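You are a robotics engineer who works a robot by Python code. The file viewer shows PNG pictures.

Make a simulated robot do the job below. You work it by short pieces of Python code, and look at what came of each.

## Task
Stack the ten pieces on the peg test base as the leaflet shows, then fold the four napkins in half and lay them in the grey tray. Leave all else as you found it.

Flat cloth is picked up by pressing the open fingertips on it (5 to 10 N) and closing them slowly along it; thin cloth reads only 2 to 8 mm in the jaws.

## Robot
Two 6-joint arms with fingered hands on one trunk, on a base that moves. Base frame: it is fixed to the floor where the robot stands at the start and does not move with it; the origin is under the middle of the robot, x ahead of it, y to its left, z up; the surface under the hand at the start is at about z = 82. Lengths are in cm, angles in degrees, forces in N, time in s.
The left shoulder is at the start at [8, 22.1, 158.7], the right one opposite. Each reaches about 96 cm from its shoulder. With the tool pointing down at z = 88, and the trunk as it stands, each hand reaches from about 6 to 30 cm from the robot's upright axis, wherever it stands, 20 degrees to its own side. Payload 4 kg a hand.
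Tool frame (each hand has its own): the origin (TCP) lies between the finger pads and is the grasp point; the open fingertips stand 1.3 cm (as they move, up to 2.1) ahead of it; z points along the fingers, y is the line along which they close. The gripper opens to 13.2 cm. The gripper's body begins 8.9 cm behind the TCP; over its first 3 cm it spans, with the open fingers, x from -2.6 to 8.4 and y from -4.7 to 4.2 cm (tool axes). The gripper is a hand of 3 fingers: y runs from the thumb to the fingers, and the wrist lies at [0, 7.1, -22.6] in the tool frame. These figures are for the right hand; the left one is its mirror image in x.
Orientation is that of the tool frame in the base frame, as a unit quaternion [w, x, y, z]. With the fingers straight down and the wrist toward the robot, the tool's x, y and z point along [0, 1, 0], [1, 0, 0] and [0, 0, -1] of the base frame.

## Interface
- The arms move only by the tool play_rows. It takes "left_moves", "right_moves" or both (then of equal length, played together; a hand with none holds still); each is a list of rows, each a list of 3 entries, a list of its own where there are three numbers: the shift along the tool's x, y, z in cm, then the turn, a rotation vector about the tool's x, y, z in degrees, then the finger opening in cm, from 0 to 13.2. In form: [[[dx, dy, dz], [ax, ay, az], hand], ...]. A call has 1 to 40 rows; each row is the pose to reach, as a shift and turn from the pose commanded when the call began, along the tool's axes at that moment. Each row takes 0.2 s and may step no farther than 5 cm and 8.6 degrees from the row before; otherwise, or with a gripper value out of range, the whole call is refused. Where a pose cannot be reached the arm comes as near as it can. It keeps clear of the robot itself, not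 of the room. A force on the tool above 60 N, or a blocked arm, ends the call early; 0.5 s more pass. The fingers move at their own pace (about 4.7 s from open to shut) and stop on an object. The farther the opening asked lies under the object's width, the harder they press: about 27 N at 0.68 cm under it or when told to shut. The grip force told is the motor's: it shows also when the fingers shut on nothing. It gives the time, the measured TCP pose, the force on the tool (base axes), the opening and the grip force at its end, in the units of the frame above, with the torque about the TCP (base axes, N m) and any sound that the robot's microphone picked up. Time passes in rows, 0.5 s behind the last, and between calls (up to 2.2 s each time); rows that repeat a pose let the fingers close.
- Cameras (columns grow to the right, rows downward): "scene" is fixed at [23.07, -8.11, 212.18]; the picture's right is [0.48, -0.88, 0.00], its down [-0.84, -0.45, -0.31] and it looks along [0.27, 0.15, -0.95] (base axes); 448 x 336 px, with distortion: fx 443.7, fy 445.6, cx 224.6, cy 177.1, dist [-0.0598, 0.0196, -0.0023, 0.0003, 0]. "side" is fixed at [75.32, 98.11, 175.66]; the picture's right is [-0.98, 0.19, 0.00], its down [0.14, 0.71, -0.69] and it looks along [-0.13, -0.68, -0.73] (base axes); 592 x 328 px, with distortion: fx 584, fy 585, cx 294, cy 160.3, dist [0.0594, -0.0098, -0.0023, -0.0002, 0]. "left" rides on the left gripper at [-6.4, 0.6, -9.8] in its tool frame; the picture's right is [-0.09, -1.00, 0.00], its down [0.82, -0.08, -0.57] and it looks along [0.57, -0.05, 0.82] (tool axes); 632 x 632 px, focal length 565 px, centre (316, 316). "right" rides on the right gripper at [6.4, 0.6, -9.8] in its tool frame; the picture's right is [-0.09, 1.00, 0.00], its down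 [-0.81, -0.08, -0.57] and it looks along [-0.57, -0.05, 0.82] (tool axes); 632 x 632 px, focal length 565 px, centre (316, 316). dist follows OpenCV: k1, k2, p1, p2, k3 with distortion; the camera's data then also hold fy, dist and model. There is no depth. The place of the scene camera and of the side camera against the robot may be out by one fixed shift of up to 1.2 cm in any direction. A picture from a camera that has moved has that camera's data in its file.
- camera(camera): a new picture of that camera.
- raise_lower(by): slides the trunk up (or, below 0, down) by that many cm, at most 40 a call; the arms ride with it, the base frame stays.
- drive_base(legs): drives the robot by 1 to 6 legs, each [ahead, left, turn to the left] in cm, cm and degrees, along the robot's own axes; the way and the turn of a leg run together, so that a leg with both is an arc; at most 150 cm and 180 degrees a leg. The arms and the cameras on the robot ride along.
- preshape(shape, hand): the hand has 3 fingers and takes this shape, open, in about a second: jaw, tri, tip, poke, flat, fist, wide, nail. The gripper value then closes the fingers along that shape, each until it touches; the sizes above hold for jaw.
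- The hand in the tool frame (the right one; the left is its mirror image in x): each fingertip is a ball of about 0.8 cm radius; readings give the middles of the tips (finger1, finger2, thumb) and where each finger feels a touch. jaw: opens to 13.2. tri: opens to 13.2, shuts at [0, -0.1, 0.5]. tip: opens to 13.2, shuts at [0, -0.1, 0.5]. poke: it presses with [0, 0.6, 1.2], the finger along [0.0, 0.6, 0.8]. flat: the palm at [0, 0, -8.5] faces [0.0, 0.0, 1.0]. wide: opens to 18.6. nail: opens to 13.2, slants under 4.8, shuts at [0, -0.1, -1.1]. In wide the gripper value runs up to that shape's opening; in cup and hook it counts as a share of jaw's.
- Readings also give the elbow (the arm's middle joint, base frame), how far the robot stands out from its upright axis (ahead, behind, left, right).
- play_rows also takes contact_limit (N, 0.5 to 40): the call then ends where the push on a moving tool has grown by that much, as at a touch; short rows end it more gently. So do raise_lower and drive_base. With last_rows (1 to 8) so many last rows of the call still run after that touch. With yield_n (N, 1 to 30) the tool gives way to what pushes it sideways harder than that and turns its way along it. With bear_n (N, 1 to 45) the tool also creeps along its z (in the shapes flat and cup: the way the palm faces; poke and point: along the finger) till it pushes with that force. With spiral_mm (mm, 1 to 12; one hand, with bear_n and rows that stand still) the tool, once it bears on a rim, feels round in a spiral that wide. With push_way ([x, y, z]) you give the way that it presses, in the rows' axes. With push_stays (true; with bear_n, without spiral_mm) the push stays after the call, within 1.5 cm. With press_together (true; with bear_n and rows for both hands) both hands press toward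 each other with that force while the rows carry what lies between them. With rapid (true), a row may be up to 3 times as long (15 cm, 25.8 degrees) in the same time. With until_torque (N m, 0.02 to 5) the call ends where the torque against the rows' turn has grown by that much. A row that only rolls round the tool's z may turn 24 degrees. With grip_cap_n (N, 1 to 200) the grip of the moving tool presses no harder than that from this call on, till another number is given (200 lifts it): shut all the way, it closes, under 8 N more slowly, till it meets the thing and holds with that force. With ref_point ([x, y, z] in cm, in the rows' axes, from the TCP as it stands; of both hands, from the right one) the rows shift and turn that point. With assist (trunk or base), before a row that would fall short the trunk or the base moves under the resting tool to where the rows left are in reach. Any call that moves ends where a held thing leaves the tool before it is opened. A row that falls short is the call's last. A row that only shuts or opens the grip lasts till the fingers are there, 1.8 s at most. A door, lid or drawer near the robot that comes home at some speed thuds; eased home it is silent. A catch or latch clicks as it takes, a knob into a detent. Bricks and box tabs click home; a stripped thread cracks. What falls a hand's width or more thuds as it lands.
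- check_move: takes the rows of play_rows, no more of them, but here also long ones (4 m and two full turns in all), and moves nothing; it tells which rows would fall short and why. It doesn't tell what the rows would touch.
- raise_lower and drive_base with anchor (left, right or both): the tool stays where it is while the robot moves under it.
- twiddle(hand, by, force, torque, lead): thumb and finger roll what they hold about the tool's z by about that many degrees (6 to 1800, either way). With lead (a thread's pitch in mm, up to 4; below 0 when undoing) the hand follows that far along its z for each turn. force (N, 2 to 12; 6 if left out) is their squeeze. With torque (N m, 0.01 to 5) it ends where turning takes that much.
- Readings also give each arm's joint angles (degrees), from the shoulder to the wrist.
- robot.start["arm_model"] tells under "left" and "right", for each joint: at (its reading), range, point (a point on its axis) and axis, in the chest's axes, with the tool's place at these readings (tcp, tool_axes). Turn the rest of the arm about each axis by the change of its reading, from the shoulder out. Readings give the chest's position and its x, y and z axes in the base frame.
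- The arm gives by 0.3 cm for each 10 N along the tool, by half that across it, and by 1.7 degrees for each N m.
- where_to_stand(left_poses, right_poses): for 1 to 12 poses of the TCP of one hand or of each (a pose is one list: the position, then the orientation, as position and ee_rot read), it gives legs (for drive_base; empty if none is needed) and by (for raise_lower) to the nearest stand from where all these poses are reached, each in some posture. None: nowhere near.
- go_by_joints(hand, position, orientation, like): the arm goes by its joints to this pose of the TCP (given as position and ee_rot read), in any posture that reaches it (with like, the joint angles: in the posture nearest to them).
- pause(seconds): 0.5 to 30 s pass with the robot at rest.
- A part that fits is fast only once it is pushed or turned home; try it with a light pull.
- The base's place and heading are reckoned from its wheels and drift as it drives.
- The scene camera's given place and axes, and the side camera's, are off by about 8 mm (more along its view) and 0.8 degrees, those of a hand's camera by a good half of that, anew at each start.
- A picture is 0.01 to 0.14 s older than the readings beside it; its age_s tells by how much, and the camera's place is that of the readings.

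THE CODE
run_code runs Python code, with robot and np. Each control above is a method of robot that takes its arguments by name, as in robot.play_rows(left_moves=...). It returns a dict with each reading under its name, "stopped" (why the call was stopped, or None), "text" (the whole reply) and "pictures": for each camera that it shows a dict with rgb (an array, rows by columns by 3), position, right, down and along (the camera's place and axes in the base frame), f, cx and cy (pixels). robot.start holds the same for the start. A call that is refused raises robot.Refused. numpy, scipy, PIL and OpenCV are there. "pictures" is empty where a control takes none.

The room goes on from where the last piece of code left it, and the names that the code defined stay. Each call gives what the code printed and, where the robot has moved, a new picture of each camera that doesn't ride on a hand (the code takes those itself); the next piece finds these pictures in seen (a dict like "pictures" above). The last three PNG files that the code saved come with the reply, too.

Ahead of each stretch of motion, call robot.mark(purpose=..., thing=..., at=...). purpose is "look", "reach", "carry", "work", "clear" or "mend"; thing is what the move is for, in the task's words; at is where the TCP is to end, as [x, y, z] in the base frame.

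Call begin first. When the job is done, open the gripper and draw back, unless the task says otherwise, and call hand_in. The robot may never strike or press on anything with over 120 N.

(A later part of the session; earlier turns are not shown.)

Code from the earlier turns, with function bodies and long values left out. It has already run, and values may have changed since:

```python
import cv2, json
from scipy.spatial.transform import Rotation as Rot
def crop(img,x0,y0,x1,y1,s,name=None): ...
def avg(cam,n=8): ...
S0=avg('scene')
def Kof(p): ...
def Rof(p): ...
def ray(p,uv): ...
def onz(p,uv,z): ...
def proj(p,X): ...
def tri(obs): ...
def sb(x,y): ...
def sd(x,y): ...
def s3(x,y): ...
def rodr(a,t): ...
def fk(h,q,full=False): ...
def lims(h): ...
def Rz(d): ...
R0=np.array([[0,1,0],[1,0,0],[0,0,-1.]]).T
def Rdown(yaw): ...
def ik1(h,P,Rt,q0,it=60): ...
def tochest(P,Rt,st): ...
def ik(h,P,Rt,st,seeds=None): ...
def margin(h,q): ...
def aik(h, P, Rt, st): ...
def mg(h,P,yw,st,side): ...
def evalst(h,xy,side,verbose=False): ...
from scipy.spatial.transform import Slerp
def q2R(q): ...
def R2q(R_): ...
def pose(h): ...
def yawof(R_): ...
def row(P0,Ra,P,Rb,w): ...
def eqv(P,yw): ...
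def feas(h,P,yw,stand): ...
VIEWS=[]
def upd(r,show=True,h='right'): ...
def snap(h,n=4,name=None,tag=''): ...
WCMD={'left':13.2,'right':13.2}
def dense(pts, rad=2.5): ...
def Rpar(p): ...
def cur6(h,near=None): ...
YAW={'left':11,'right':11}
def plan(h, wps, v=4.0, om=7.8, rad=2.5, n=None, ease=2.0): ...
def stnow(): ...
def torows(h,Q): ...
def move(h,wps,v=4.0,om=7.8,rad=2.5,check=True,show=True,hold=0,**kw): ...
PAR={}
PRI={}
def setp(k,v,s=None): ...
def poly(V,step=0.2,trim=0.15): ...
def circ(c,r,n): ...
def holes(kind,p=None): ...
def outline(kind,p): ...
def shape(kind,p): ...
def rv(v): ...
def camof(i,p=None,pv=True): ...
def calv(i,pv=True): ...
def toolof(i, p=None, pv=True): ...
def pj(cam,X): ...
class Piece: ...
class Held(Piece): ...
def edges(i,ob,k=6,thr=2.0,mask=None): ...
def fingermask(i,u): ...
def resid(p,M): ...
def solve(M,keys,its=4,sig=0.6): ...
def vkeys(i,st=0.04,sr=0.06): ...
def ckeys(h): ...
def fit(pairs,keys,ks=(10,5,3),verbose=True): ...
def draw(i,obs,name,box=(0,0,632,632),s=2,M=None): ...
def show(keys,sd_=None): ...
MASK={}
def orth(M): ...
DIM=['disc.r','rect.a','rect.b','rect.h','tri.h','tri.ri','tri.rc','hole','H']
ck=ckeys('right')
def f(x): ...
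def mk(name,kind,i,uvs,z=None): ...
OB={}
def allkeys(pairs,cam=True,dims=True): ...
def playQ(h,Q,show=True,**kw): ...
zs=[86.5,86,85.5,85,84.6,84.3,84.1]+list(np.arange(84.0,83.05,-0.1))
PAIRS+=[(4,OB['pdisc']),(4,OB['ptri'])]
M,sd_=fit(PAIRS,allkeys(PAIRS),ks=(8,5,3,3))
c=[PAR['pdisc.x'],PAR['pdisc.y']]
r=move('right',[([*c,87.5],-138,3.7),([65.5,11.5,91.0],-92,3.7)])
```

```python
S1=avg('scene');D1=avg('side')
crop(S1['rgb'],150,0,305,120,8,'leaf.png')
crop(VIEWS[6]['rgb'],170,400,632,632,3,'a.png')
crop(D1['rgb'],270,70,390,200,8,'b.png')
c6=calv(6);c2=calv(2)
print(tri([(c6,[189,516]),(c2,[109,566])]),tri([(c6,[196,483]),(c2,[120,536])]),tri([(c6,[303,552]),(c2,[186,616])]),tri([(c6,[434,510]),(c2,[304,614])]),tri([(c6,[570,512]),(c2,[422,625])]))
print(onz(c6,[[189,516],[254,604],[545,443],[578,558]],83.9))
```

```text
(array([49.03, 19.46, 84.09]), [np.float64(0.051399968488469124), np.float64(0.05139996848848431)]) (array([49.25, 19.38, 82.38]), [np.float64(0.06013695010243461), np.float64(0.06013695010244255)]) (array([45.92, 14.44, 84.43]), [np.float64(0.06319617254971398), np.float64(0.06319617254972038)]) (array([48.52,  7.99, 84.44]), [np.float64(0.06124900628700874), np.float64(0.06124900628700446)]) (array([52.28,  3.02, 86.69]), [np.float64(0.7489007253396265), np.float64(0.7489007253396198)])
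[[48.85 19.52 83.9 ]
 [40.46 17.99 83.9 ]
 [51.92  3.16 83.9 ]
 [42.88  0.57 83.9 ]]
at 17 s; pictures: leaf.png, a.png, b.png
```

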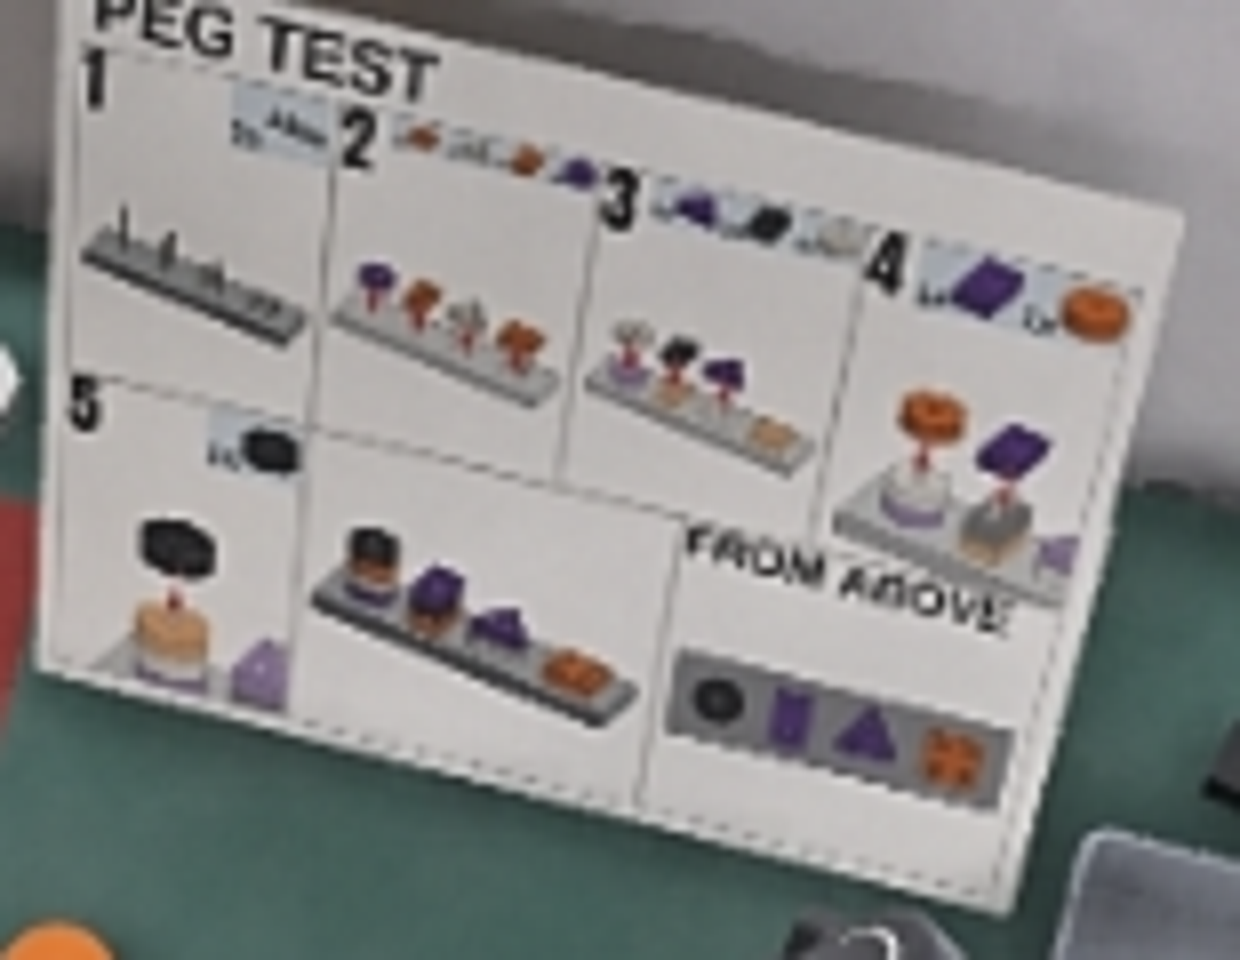

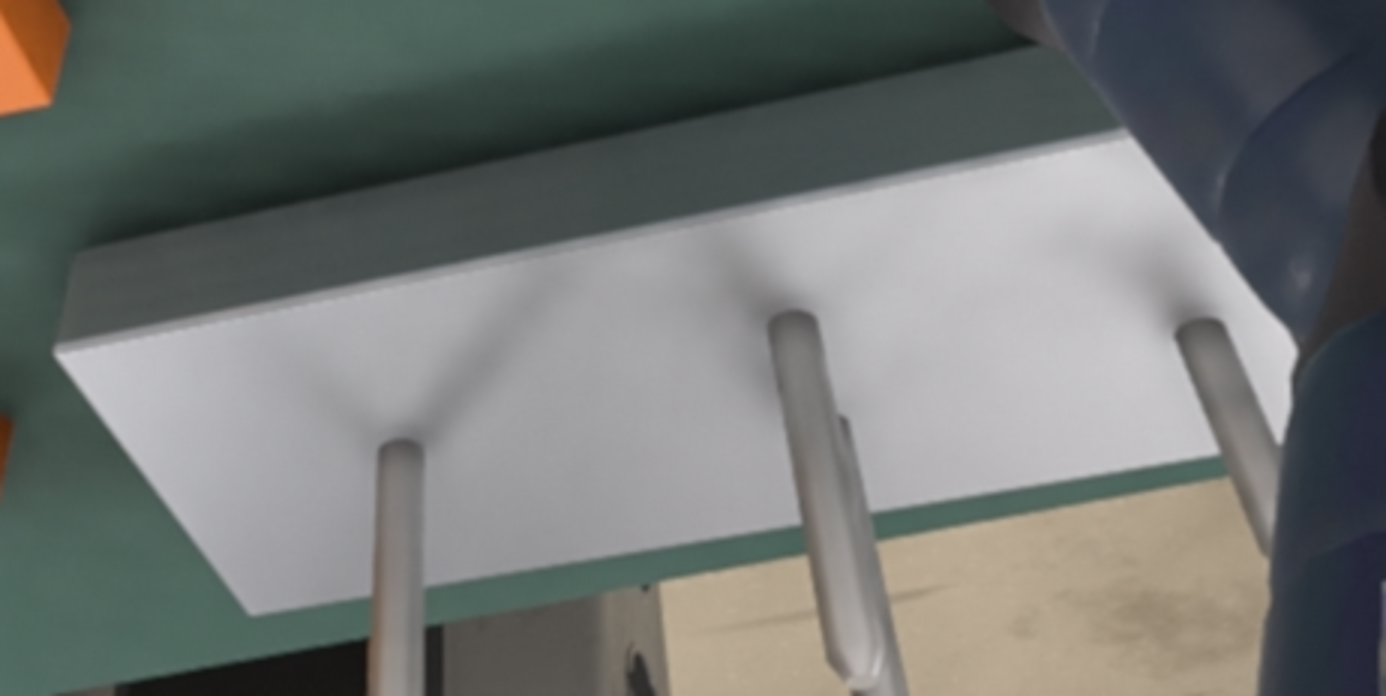

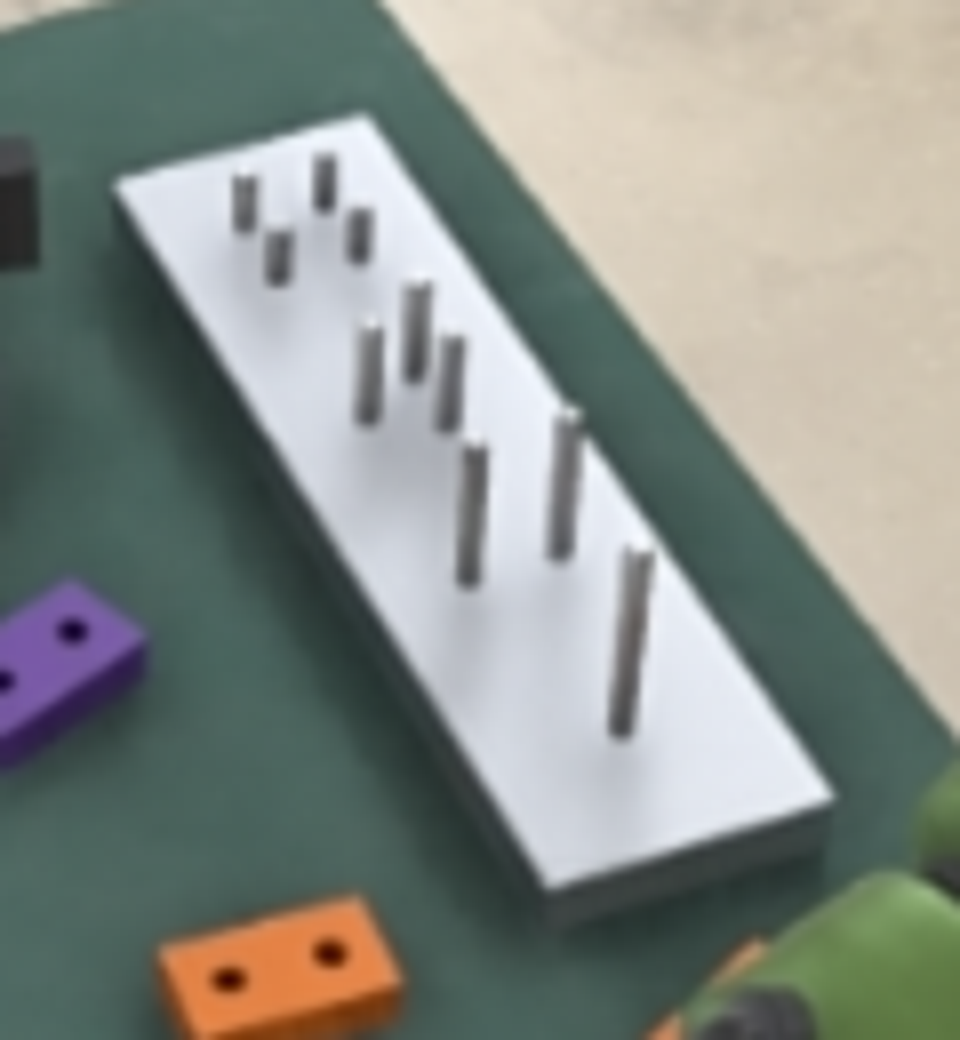

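```python
lib2='''
KIND=['disc','rect','tri','sq']
class Base:
    name='base'
    def __init__(s,n='B'): s.n=n;s.keys=[n+'.x',n+'.y',n+'.th'];s.cover={}
    def frame(s,p,i=None): n=s.n;return np.array([p[n+'.x'],p[n+'.y'],p['zt']+p['B.t']]),rv(np.array([0,0,p[n+'.th']]))
    def centre(s,g,p=None):
        p=p or PAR;c,M=s.frame(p);return c+M@np.array([p.get('B.dv%d'%g,0.),-g*p['B.p']+p.get('B.du%d'%g,0.),0])
    def pegs(s,p):
        c,M=s.frame(p);out=[]
        for g,k in enumerate(KIND):
            cg=s.centre(g,p)
            for hxy in holes(k,p): out.append((cg+M[:,:2]@hxy,(4-g)*p['H']+p['B.ex'],g))
        return out
    def pts(s,p,i,cam):
        c,M=s.frame(p);w,a,b=p['B.w'],p['B.u0'],-3*p['B.p']-p['B.u1']
        V=[(w,b),(w,a),(-w,a),(-w,b)];X,T=poly([(V[k],V[(k+1)%4],[70,24][k%2]) for k in range(4)],trim=0.4)
        Xs=[np.c_[X,np.zeros(len(X))]@M.T+c];Ts=[np.c_[T,np.zeros(len(X))]@M.T];gs=[np.zeros(len(X))]
        ez=np.array([0,0,1.])
        for j,(q,h,g) in enumerate(s.pegs(p)):
            d=cam[0]-q;d[2]=0;L=np.linalg.norm(d);d/=L;n=np.array([-d[1],d[0],0]);r=p['B.r']
            zs=np.linspace(0.3,h-0.5,4*(4-g)+3)
            for sg in(1,-1):
                Xs.append(q+r*(sg*n*np.sqrt(max(1-(r/L)**2,0))+d*r/L)+np.outer(zs,ez));Ts.append(np.tile(ez,(len(zs),1)));gs.append(np.full(len(zs),10+j))
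            an=np.radians(np.linspace(-55,55,6));Xs.append(q+r*(np.outer(np.cos(an),d)+np.outer(np.sin(an),n)));Ts.append(np.outer(-np.sin(an),d)+np.outer(np.cos(an),n));gs.append(np.full(6,30+j))
        return np.vstack(Xs),np.vstack(Ts),np.concatenate(gs)
    def vis(s,p,i,cam):
        X,T,g=s.pts(p,i,cam);ok=np.ones(len(X),bool);o=cam[0]
        for j,(q,h,gg) in enumerate(s.pegs(p)):
            d=X-o;t=((q-o)[:2]@d[:,:2].T)/(d[:,:2]**2).sum(1);Y=o+t[:,None]*d
            ok&=~((np.linalg.norm((Y-q)[:,:2],axis=1)<p['B.r']+0.15)&(Y[:,2]<q[2]+h+0.6)&(Y[:,2]>q[2]-0.6)&(g!=10+j)&(g!=30+j))
        return ok
def occl(i,obs,me=None,pad=5):
    cam=camof(i);hs=[]
    for o in obs:
        if o is me: continue
        X=o.pts(PAR,i,cam)[0]
        if (((X-cam[0])@cam[1])[:,2]<1).any(): continue
        hs.append((cv2.convexHull(pj(cam,X).astype(np.float32)),X[:,2].max(),X[:,2].min(),isinstance(o,Held)))
    def m(u,X,g):
        ok=np.ones(len(u),bool)
        for hl,zt_,zb,held in hs:
            ins=np.array([cv2.pointPolygonTest(hl,(float(a),float(b)),True)>-pad for a,b in np.clip(u,-5000,5000)])
            ok&=~(ins&((X[:,2]<zt_-0.05)|held))
        return ok
    return m
'''
exec(lib2)
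for k,val,s in [('B.x',45.75,None),('B.y',14.4,None),('B.th',10.7,None),('B.t',2.0,.3),('B.p',7.0,.5),('B.w',4.25,.5),('B.u0',4.4,.5),('B.u1',4.4,.5),('B.r',0.38,.1),('B.ex',0.9,.3)]: setp(k,val,s)
setp('sq.a',2.4,0.3);setp('sq.h',1.35,0.3)
B=Base();BD=['B.t','B.p','B.w','B.u0','B.r']
mk('sq','sq',6,[[96,546],[137,566],[109,585],[67,566]])
Hd=Held('h_pdisc','disc',[0,0.05,0],0)
MASK[(6,'base')]=occl(6,[Hd]);MASK[(6,'orect')]=occl(6,[Hd])
M,sd_=fit([(5,Hd),(6,Hd)],Hd.keys,ks=(12,6,3));show(Hd.keys,sd_)
M,sd_=fit([(2,B),(6,B)],B.keys+BD,ks=(8,6,4,3));show(B.keys+BD,sd_)
_=draw(6,[B,Hd,OB['sq']],'a.png',M=M)
c1=B.centre(0)
r=move('right',[([c1[0]+4,c1[1]-0.5,95.0],-104,3.7),([c1[0],c1[1],95.0],-109,3.7)],rad=6)
v=snap('right',name='r1.png');print(len(VIEWS)-1)
```

```text
5/h_pdisc:93,0.27  6/h_pdisc:92,0.33
h_pdisc.x=0.046(0.005)  h_pdisc.y=0.208(0.003)  h_pdisc.z=-0.077(0.009)  h_pdisc.a=0.823(0.153)  h_pdisc.b=-0.161(0.129)
2/base:116,0.40  6/base:133,0.32
B.x=45.927(0.032)  B.y=14.394(0.008)  B.th=10.046(0.044)  B.t=2.134(0.019)  B.p=6.791(0.013)  B.w=4.275(0.007)  B.u0=4.393(0.010)  B.r=0.383(0.005)
t 19.1 right [45.92 14.42 95.04] yaw -108.89 tilt [-0.17 -0.32] F [1.1, 0.0, 0.6] w 4.28 g 16.0 stop None base [15.5, 24.94, 10.8] chest 158.66
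    ['right_touch: [[0.89, 2.36, 0.51], [-0.95, 2.45, 0.5], [0.04, -2.19, 0.31]]', "right joints allow a turn about the tool's z of: [40.0, -70.0]"]
7
at 19 s; pictures: scene, side, a.png, r1.png
```

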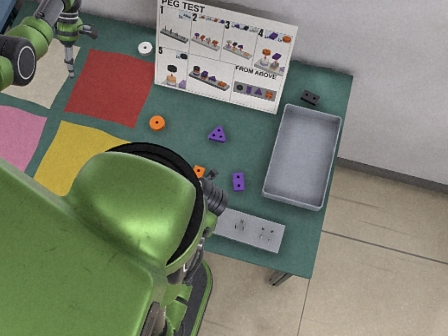

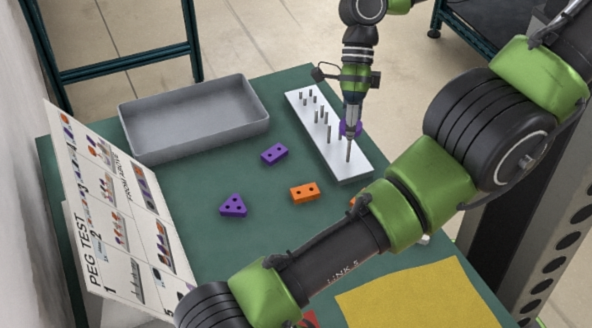

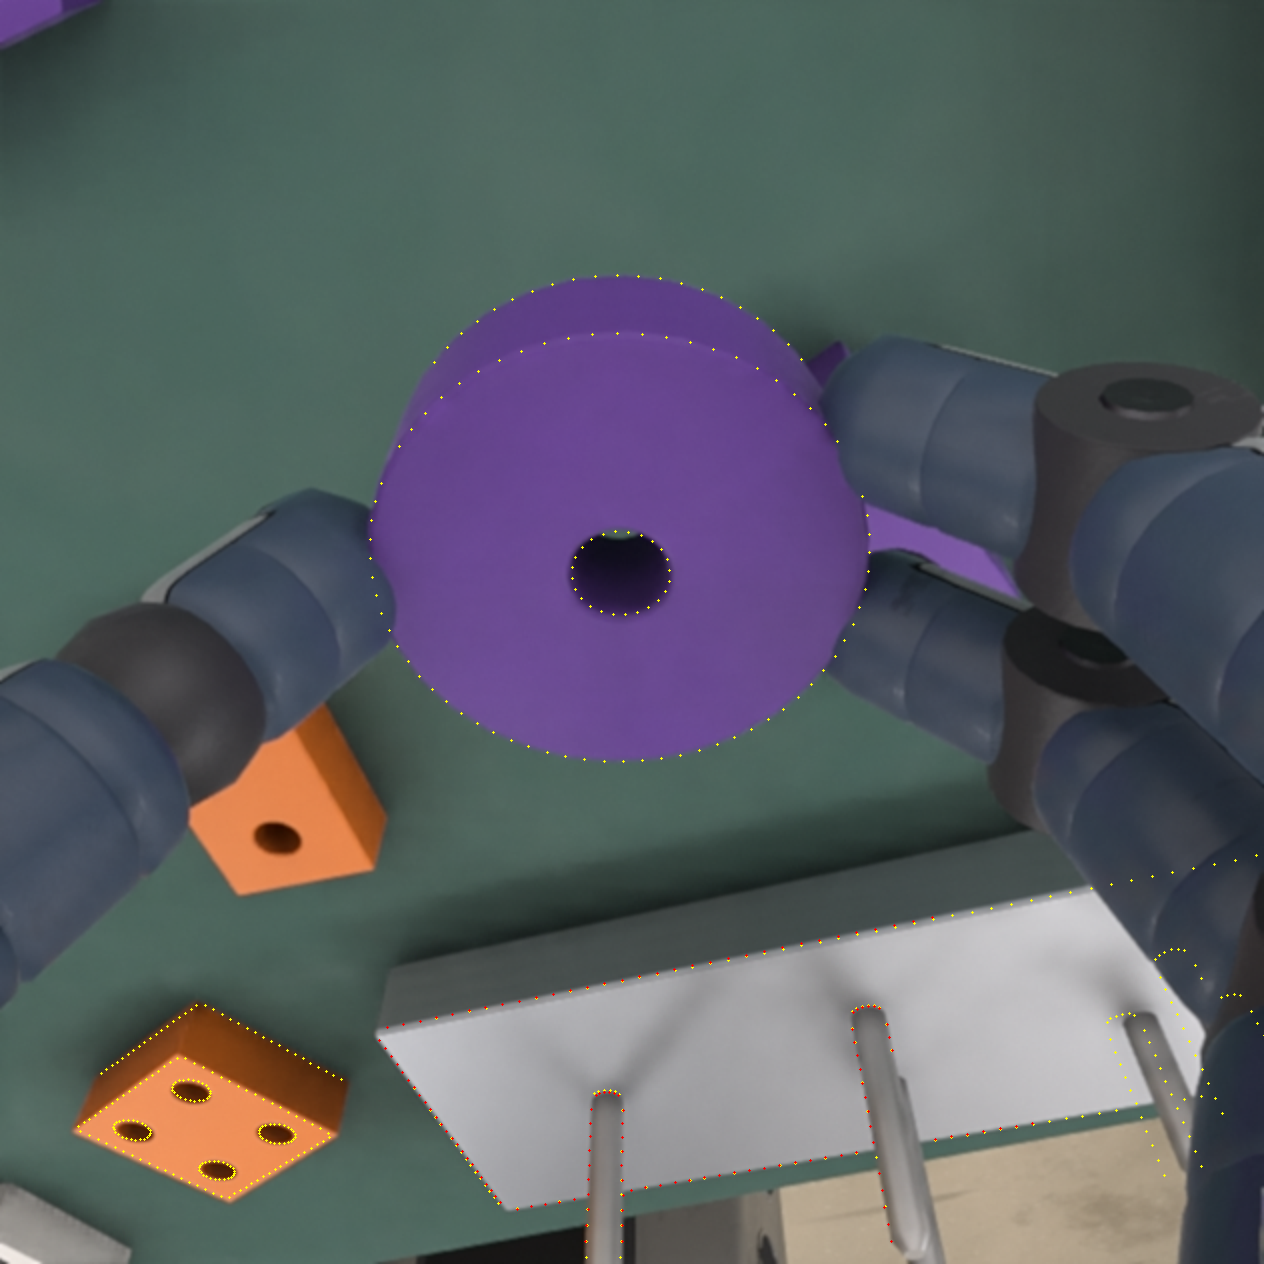

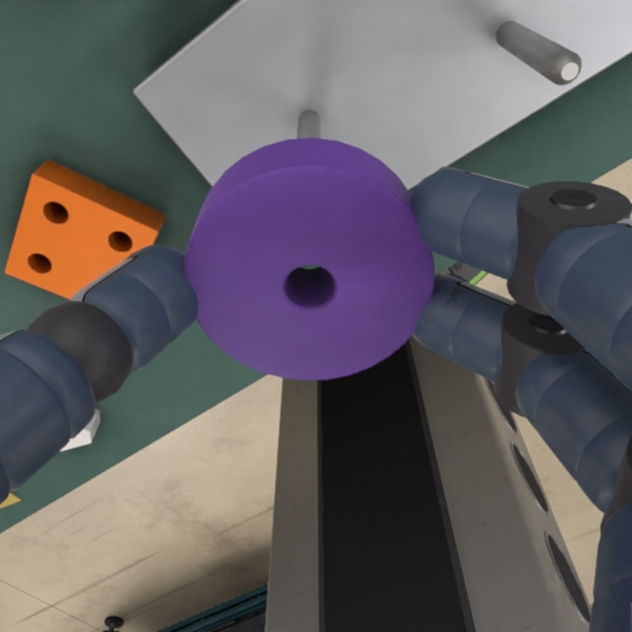

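```python
setp('B.p',6.8,0.001);setp('B.du1',0,0.5);setp('B.du2',-0.5,0.7);setp('B.du3',-0.9,1.0)
BD=['B.t','B.w','B.u0','B.r','B.du1','B.du2','B.du3']
DIM=list(dict.fromkeys(DIM+['sq.a','sq.h']))
for i in (6,7):
    for n in ('base','sq','orect'): MASK[(i,n)]=occl(i,[Hd])
mk('sq','sq',6,[[96,546],[137,566],[109,585],[67,566]])
_=draw(7,[B,Hd,OB['sq']],'b.png')
PAIRS+=[(2,B),(6,B),(7,B),(6,OB['sq']),(7,OB['sq']),(2,OB['sq']),(6,OB['orect']),(5,OB['ptri']),(5,Hd),(6,Hd),(7,Hd)]
M,sd_=fit(PAIRS,allkeys(PAIRS)+BD,ks=(10,6,4,3,3))
show(ck+['zt']+DIM,sd_);show(sum([o.keys for o in OB.values()],[]),sd_);show(B.keys+BD+Hd.keys,sd_)
for i in (0,2,3,4,5,6,7): show(vkeys(i))
_=draw(7,[B,Hd,OB['sq']],'a.png',M=M)
```

```text
0/pdisc:111,0.10  0/ptri:53,0.15  0/prect:51,0.13  2/pdisc:98,0.16  2/ptri:168,0.08  2/prect:134,0.08  2/orect:112,0.15  3/pdisc:109,0.13  3/ptri:164,0.08  3/orect:87,0.07  4/pdisc:116,0.15  4/ptri:167,0.17  2/base:116,0.38  6/base:133,0.20  7/base:84,0.22  6/sq:169,0.13  7/sq:137,0.07  2/sq:88,0.20  6/orect:49,0.08  5/ptri:171,0.14  5/h_pdisc:94,0.23  6/h_pdisc:93,0.37  7/h_pdisc:92,0.25
right.tx=0.323(0.024)  right.ty=0.224(0.026)  right.tz=0.678(0.035)  right.rx=-0.082(0.034)  right.ry=0.115(0.059)  right.rz=-0.295(0.072)  zt=82.102(0.020)  disc.r=2.383(0.004)  rect.a=2.782(0.006)  rect.b=1.592(0.004)  rect.h=1.396(0.005)  tri.h=1.350(0.003)  tri.ri=1.907(0.003)  tri.rc=3.066(0.006)  hole=0.473(0.001)  H=1.555(0.005)  sq.a=2.505(0.006)  sq.h=1.308(0.003)
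pdisc.x=77.278(0.023)  pdisc.y=13.267(0.023)  ptri.x=71.553(0.023)  ptri.y=20.950(0.024)  ptri.th=13.797(0.098)  prect.x=60.818(0.028)  prect.y=7.824(0.028)  prect.th=32.367(0.150)  orect.x=56.600(0.031)  orect.y=20.162(0.031)  orect.th=7.977(0.151)  sq.x=44.750(0.046)  sq.y=25.240(0.047)  sq.th=-53.288(0.125)
B.x=45.882(0.042)  B.y=14.299(0.041)  B.th=10.760(0.097)  B.t=2.076(0.012)  B.w=4.266(0.009)  B.u0=4.377(0.010)  B.r=0.390(0.002)  B.du1=-0.016(0.013)  B.du2=-0.367(0.043)  B.du3=-0.900(1.000)  h_pdisc.x=0.026(0.022)  h_pdisc.y=0.202(0.021)  h_pdisc.z=-0.058(0.029)  h_pdisc.a=0.691(0.132)  h_pdisc.b=-0.261(0.113)
v0.tx=-0.012  v0.rx=0.002  v0.ty=0.008  v0.ry=-0.026  v0.tz=-0.015  v0.rz=0.052
v2.tx=0.002  v2.rx=0.139  v2.ty=-0.024  v2.ry=0.029  v2.tz=-0.005  v2.rz=0.009
v3.tx=-0.010  v3.rx=0.004  v3.ty=0.016  v3.ry=0.089  v3.tz=-0.018  v3.rz=0.018
v4.tx=0.015  v4.rx=-0.031  v4.ty=0.004  v4.ry=-0.001  v4.tz=-0.003  v4.rz=-0.006
v5.tx=-0.001  v5.rx=0.011  v5.ty=0.000  v5.ry=0.031  v5.tz=0.002  v5.rz=0.002
v6.tx=0.019  v6.rx=0.058  v6.ty=-0.021  v6.ry=-0.051  v6.tz=0.038  v6.rz=0.010
v7.tx=-0.014  v7.rx=-0.057  v7.ty=0.017  v7.ry=0.035  v7.tz=-0.006  v7.rz=-0.079
at 19 s; pictures: b.png, a.png
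```

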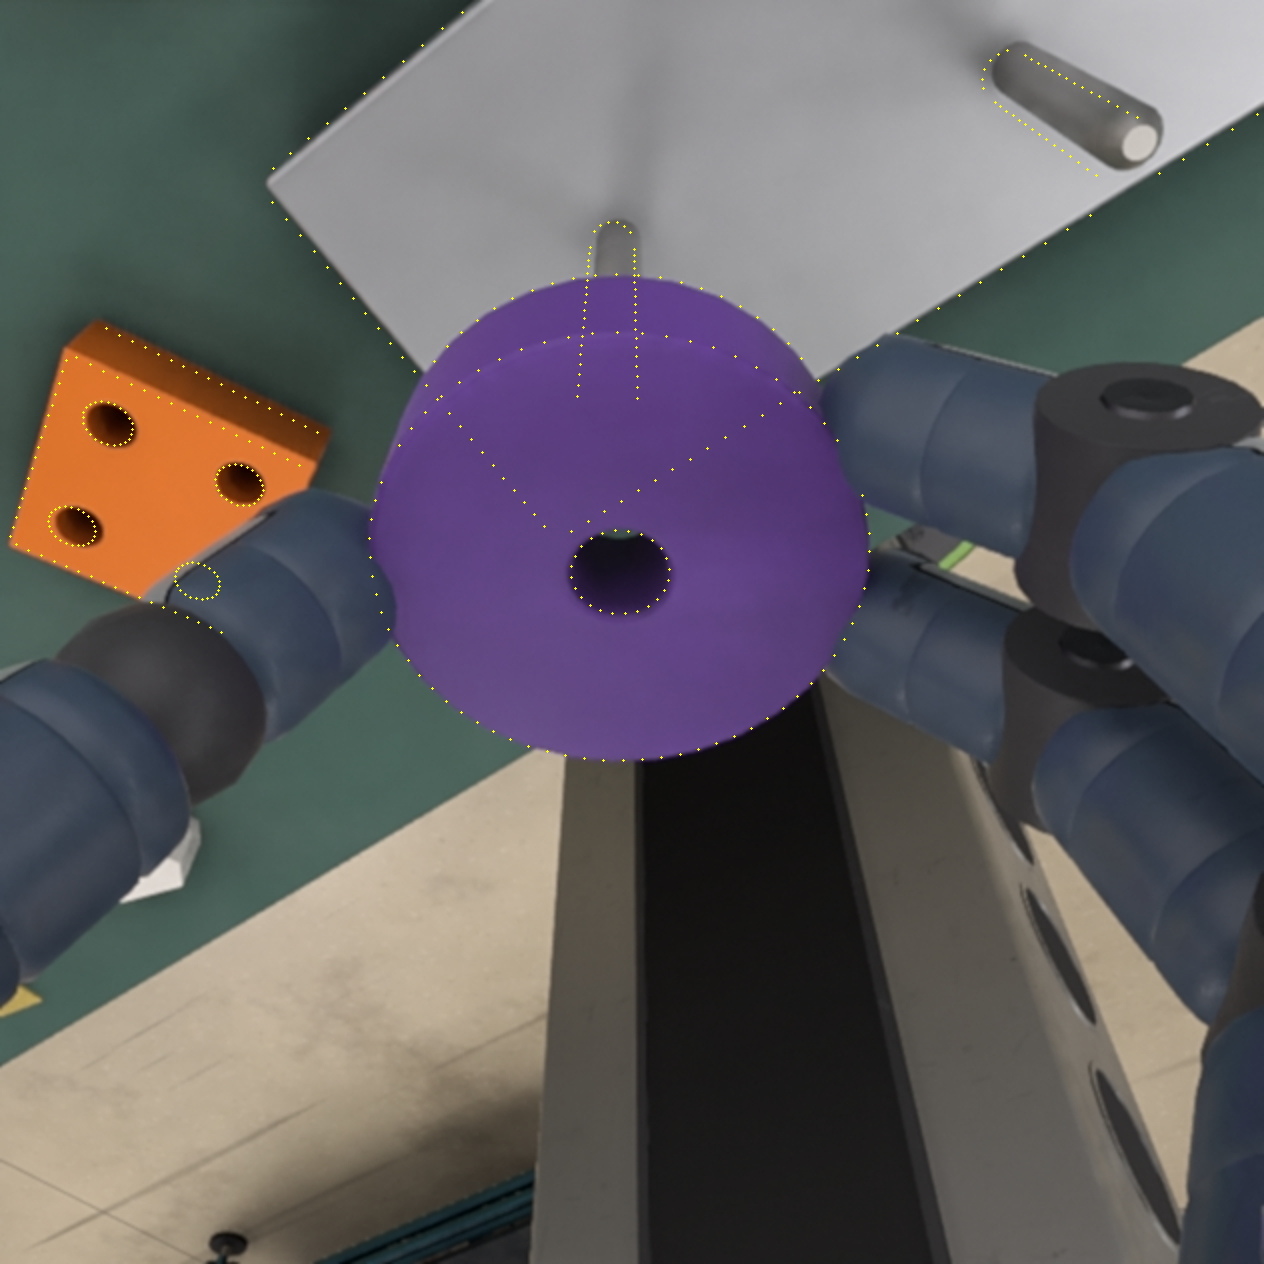

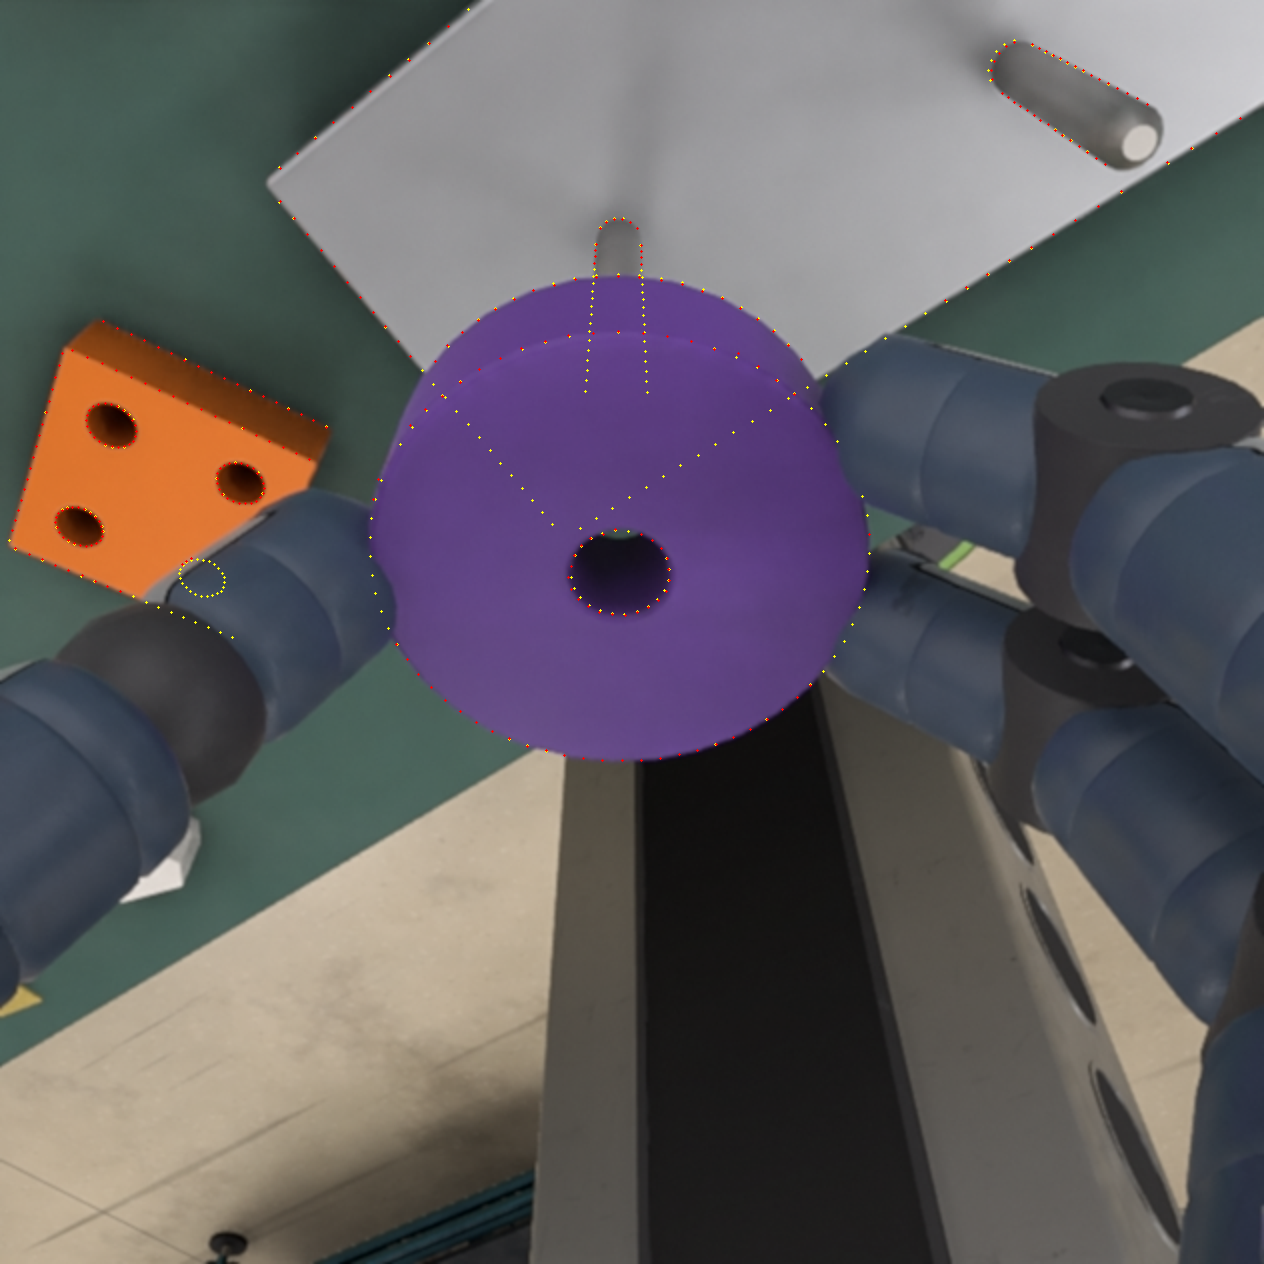

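```python
def target(Hd,g,lvl,th=None,i=None,tiltfix=0.7):
    # tool pose (fit frame) that seats the held piece on group g at level lvl (1 = on the base)
    i=len(VIEWS)-1 if i is None else i
    P,Rt=toolof(i);c,Ml=Hd.local();Mw=Rt@Ml
    cur=np.degrees(np.arctan2(Mw[1,0],Mw[0,0]));per={'disc':None,'rect':180,'tri':120,'sq':90}[Hd.kind]
    d=0 if per is None else (PAR['B.th']-cur+per/2)%per-per/2
    Ml0=rv(np.array([PAR[Hd.name+'.a'],PAR[Hd.name+'.b'],0])*tiltfix)@R0.T@rv(np.array([0,0,PAR[Hd.name+'.th']]))
    Rg=Rz(cur+d)@Ml0.T
    mid=c-Ml[:,2]*PAR['H']*0.75
    Pg=B.centre(g)+[0,0,(lvl-0.75)*PAR['H']]-Rg@mid
    return P,Rt,Pg,Rg,d
def insert(h,Hd,g,lvl,gap=0.06,limit=4,dry=False):
    P,Rt,Pg,Rg,d=target(Hd,g,lvl)
    ztip=Pg[2]+(4-g-lvl+1)*PAR['H']+PAR['B.ex']   # tool height where the piece's underside meets the peg tips
    print('shift',Pg[:2]-P[:2],'turn %.2f'%d,'tilt',np.degrees(Rot.from_matrix(Rg@Rt.T).as_rotvec()),'z now %.2f tip %.2f seat %.2f'%(P[2],ztip,Pg[2]))
    zs=[];z=P[2];zend=Pg[2]+gap
    while z>zend+1e-6:
        stp=0.2 if ztip-0.5<z<ztip+0.55 else 0.5
        if z-zend<0.6: stp=0.2
        z=max(z-stp,zend);zs.append(z)
    sl=Slerp([0,1],Rot.from_matrix([Rt,Rg]));rows=[];zf=min(ztip+0.7,P[2]-0.3)
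    for z in zs:
        f=min(1,(P[2]-z)/(P[2]-zf)*1.3);rows.append(row(P,Rt,np.r_[P[:2]+f*(Pg[:2]-P[:2]),z],sl(f).as_matrix(),WCMD[h]))
    if dry: return rows
    r=robot.play_rows(**{h+'_moves':rows},contact_limit=limit);upd(r,True,h);YAW[h]=cur6(h)[3];print('left to go %.2f'%(r[h+'_position'][2]-Pg[2]),'lateral',np.array(r[h+'_position'][:2])-Pg[:2]);return r
r=insert('right',Hd,0,1)
v=snap('right',name='r1.png');print(len(VIEWS)-1)
```

```text
shift [0.02 0.06] turn 0.00 tilt [-0.18 -0.2  -0.  ] z now 95.03 tip 92.79 seat 85.67
t 23.9 right [45.98 14.5  85.85] yaw -108.89 tilt [ 0.34 -0.06] F [0.2, -1.1, 3.3] w 4.18 g 15.1 stop None base [15.5, 24.94, 10.8] chest 158.67
    ['right_touch: [[0.92, 2.42, 0.45], [-0.96, 2.47, 0.5], [-0.05, -2.22, 0.47]]', "right joints allow a turn about the tool's z of: [30.0, -300.0]"]
left to go 0.18 lateral [0.06 0.01]
8
at 24 s; pictures: scene, side, r1.png
```

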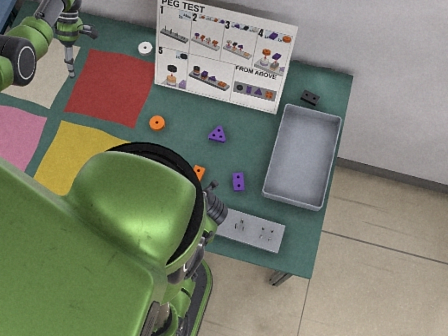

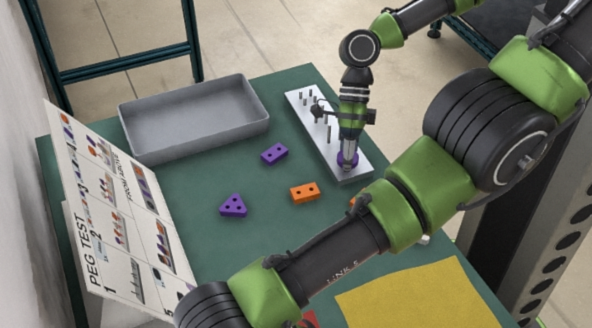

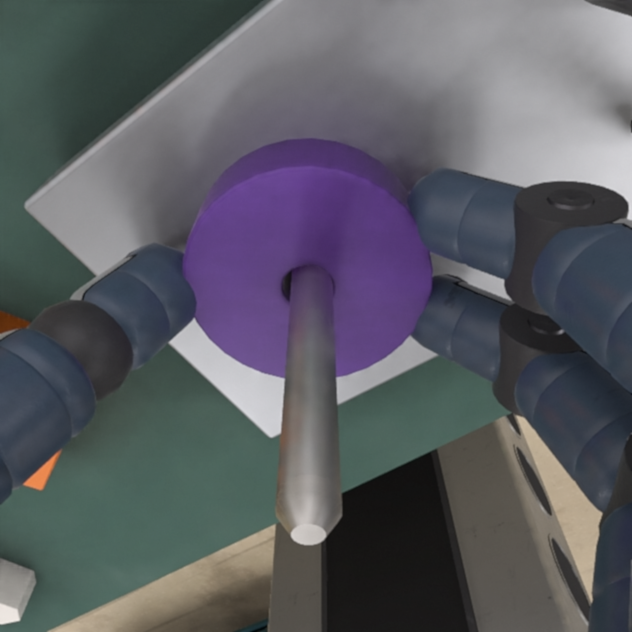

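```python
def rehold(Hd,name):
    n=Hd.name;H2=Held(name,Hd.kind,[PAR[n+'.x'],PAR[n+'.y'],PAR[n+'.z']],PAR[n+'.th'],(PAR[n+'.a'],PAR[n+'.b']));return H2
def seatcheck(h,Hd,g,lvl,name='a.png',others=[]):
    i=len(VIEWS)-1;H2=rehold(Hd,Hd.name+'_%d'%i)
    m0=occl(i,[H2]+others);zt_=PAR['zt']+PAR['B.t']+lvl*PAR['H']
    MASK[(i,'base')]=lambda u,X,gg:(m0(u,X,gg)|((X[:,2]>zt_+0.3)&(gg>=10)))
    def pm(u,X,gg):
        o=camof(i)[0];ok=np.ones(len(X),bool)
        for q,hh,g_ in B.pegs(PAR):
            d=X-o;t=((q-o)[:2]@d[:,:2].T)/(d[:,:2]**2).sum(1);Y=o+t[:,None]*d
            ok&=~((np.linalg.norm((Y-q)[:,:2],axis=1)<PAR['B.r']+0.06)&(Y[:,2]<q[2]+hh+0.3)&(t<1.0))
        return ok
    MASK[(i,H2.name)]=pm
    M,sd_=fit([(i,B),(i,H2)],H2.keys+vkeys(i,0.08,0.08),ks=(8,5,3,3));show(H2.keys+vkeys(i))
    c,Mw=H2.frame(PAR,i);print('piece top minus seat',c-B.centre(g)-[0,0,lvl*PAR['H']],'tilt',np.degrees(Mw[:2,2]),'angle',np.degrees(np.arctan2(Mw[1,0],Mw[0,0]))-PAR['B.th'])
    draw(i,[B,H2],name,M=M);return H2
H2=seatcheck('right',Hd,0,1)
```

```text
8/base:68,0.44  8/h_pdisc_8:76,0.18
h_pdisc_8.x=0.010  h_pdisc_8.y=0.155  h_pdisc_8.z=-0.023  h_pdisc_8.a=-0.033  h_pdisc_8.b=-0.621  v8.tx=0.017  v8.rx=-0.054  v8.ty=0.006  v8.ry=0.022  v8.tz=-0.036  v8.rz=-0.094
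piece top minus seat [0.07 0.06 0.1 ] tilt [ 0.36 -0.07] angle -119.80774778790045
at 24 s; pictures: a.png
```

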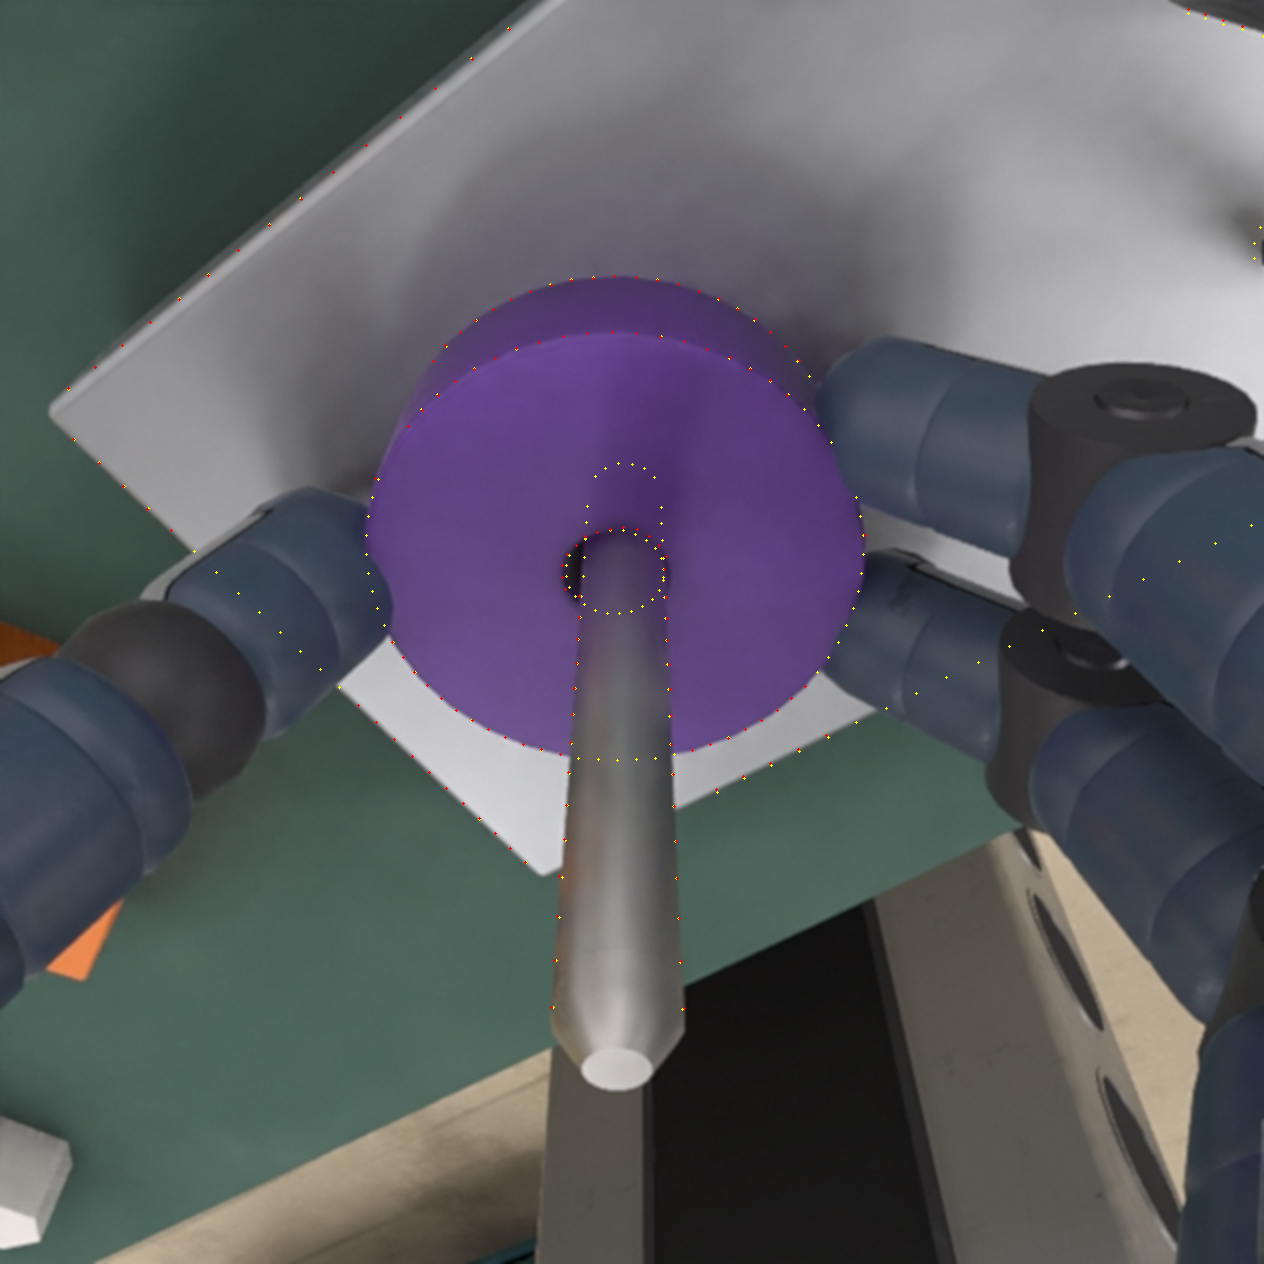

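```python
def toolpt(i,uv,x):
    v=calv(i);d=ray(v,uv)[0];P,Rt=toolof(i);o=Rt.T@(v['position']-P);d=Rt.T@d;return o+d*(x-o[0])/d[0]
for x in (2.0,2.2,2.4): print('cap f1',toolpt(5,[572,198],x),'cap f2',toolpt(5,[545,325],x-2.43),'rim',toolpt(5,[629,205],x),toolpt(5,[518,202],x))
print('thumb knuckle',toolpt(5,[80,355],0),'tip',toolpt(5,[160,283],0))
print('open 6: cap',toolpt(4,[618,198],2.2),'thumb',toolpt(4,[35,358],0))
print('link far',toolpt(6,[560,420],-1.2),toolpt(6,[605,520],-1.2),toolpt(6,[592,630],-1.2),'thumb link',toolpt(6,[0,500],0),toolpt(6,[0,335],0))
print('peg tip',onz(calv(8),[308,534],91.3),onz(calv(8),[308,534],91.5),B.centre(0))
crop(S0['rgb'],130,60,210,170,8,'a.png');_=crop(seen['side']['rgb'],300,20,400,190,6,'b.png')
```

```text
cap f1 [ 2.    4.38 -1.27] cap f2 [-0.43  4.35 -1.19] rim [ 2.    5.04 -1.65] [ 2.    3.58 -1.25]
cap f1 [ 2.2   4.19 -1.69] cap f2 [-0.23  4.23 -1.45] rim [ 2.2   4.82 -2.05] [ 2.2   3.43 -1.68]
cap f1 [ 2.4   4.   -2.11] cap f2 [-0.03  4.12 -1.71] rim [ 2.4   4.6  -2.46] [ 2.4   3.29 -2.1 ]
thumb knuckle [ 0.   -3.76 -1.67] tip [ 0.   -2.87  0.55]
open 6: cap [ 2.2   4.77 -1.85] thumb [ 0.   -4.54 -1.7 ]
link far [-1.2   4.19 -2.72] [-1.2   4.14 -4.58] [-1.2   3.42 -6.  ] thumb link [ 0.   -3.81 -4.63] [ 0.   -5.59 -0.87]
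peg tip [46.04 14.23 91.3 ] [46.3  14.11 91.5 ] [45.88 14.3  84.18]
at 24 s; pictures: a.png, b.png
```

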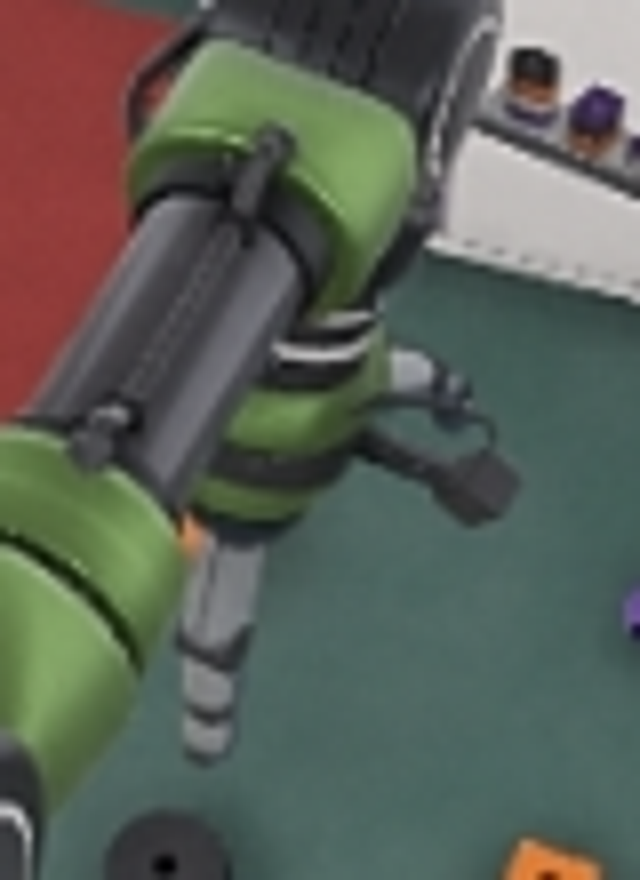

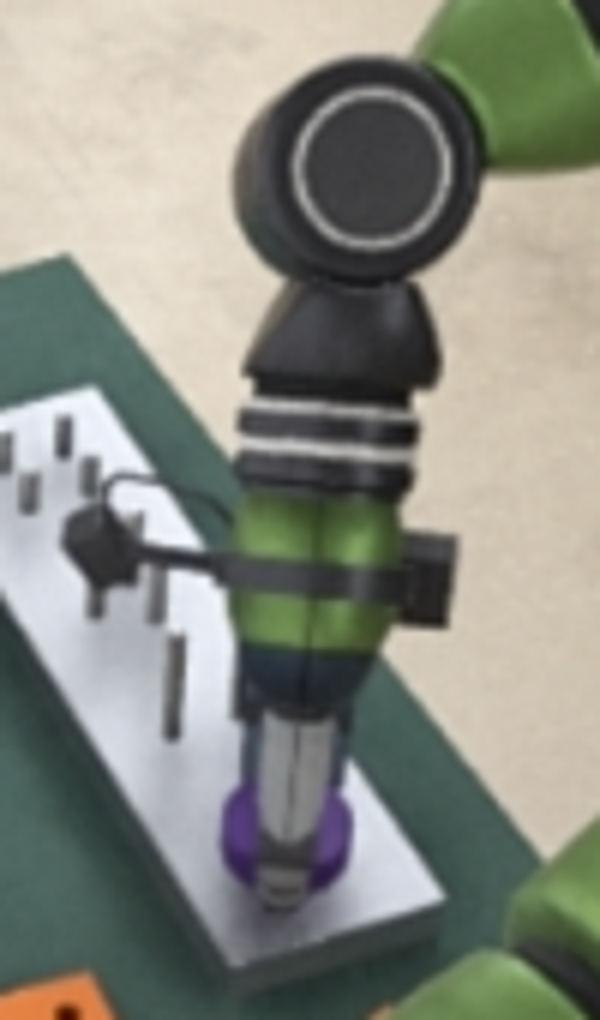

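```python
def release(h,w,name,ztop):
    c=cur6(h);robot.mark(purpose='clear',thing=name,at=[float(c[0]),float(c[1]),ztop])
    r=robot.play_rows(**{h+'_moves':[[[0,0,0],[0,0,0],w]]});WCMD[h]=w;upd(r,True,h);return c
def xy(n): return [PAR[n+'.x'],PAR[n+'.y']]
c=release('right',5.3,'purple disc',93.5)
robot.mark(purpose='reach',thing='orange bar',at=[*xy('orect'),83.55])
yw=PAR['orect.th']-90
r=move('right',[([c[0],c[1],94.2],c[3],5.3),([*xy('orect'),92.5],yw,5.0),([*xy('orect'),87.0],yw,4.8)],rad=[1.5,4])
v=snap('right',name='r1.png');print(len(VIEWS)-1)
```

```text
t 25.0 right [45.92 14.56 85.7 ] yaw -108.89 tilt [ 0.34 -0.06] F [0.7, 0.2, 0.8] w 5.15 g 0.0 stop None base [15.5, 24.94, 10.8] chest 158.66
    ['left_mean force: [0.46, 0.13, -0.1]', 'right_mean force: [0.2, -0.66, 1.93]', "right joints allow a turn about the tool's z of: [30.0, -300.0]"]
t 27.3 right [56.65 20.14 86.97] yaw -82.55 tilt [-0.33 -0.25] F [0.1, 0.2, 0.7] w 4.86 g 0.0 stop None base [15.5, 24.94, 10.8] chest 158.66
    ["right joints allow a turn about the tool's z of: [60.0, -100.0]"]
9
at 27 s; pictures: scene, side, r1.png
```

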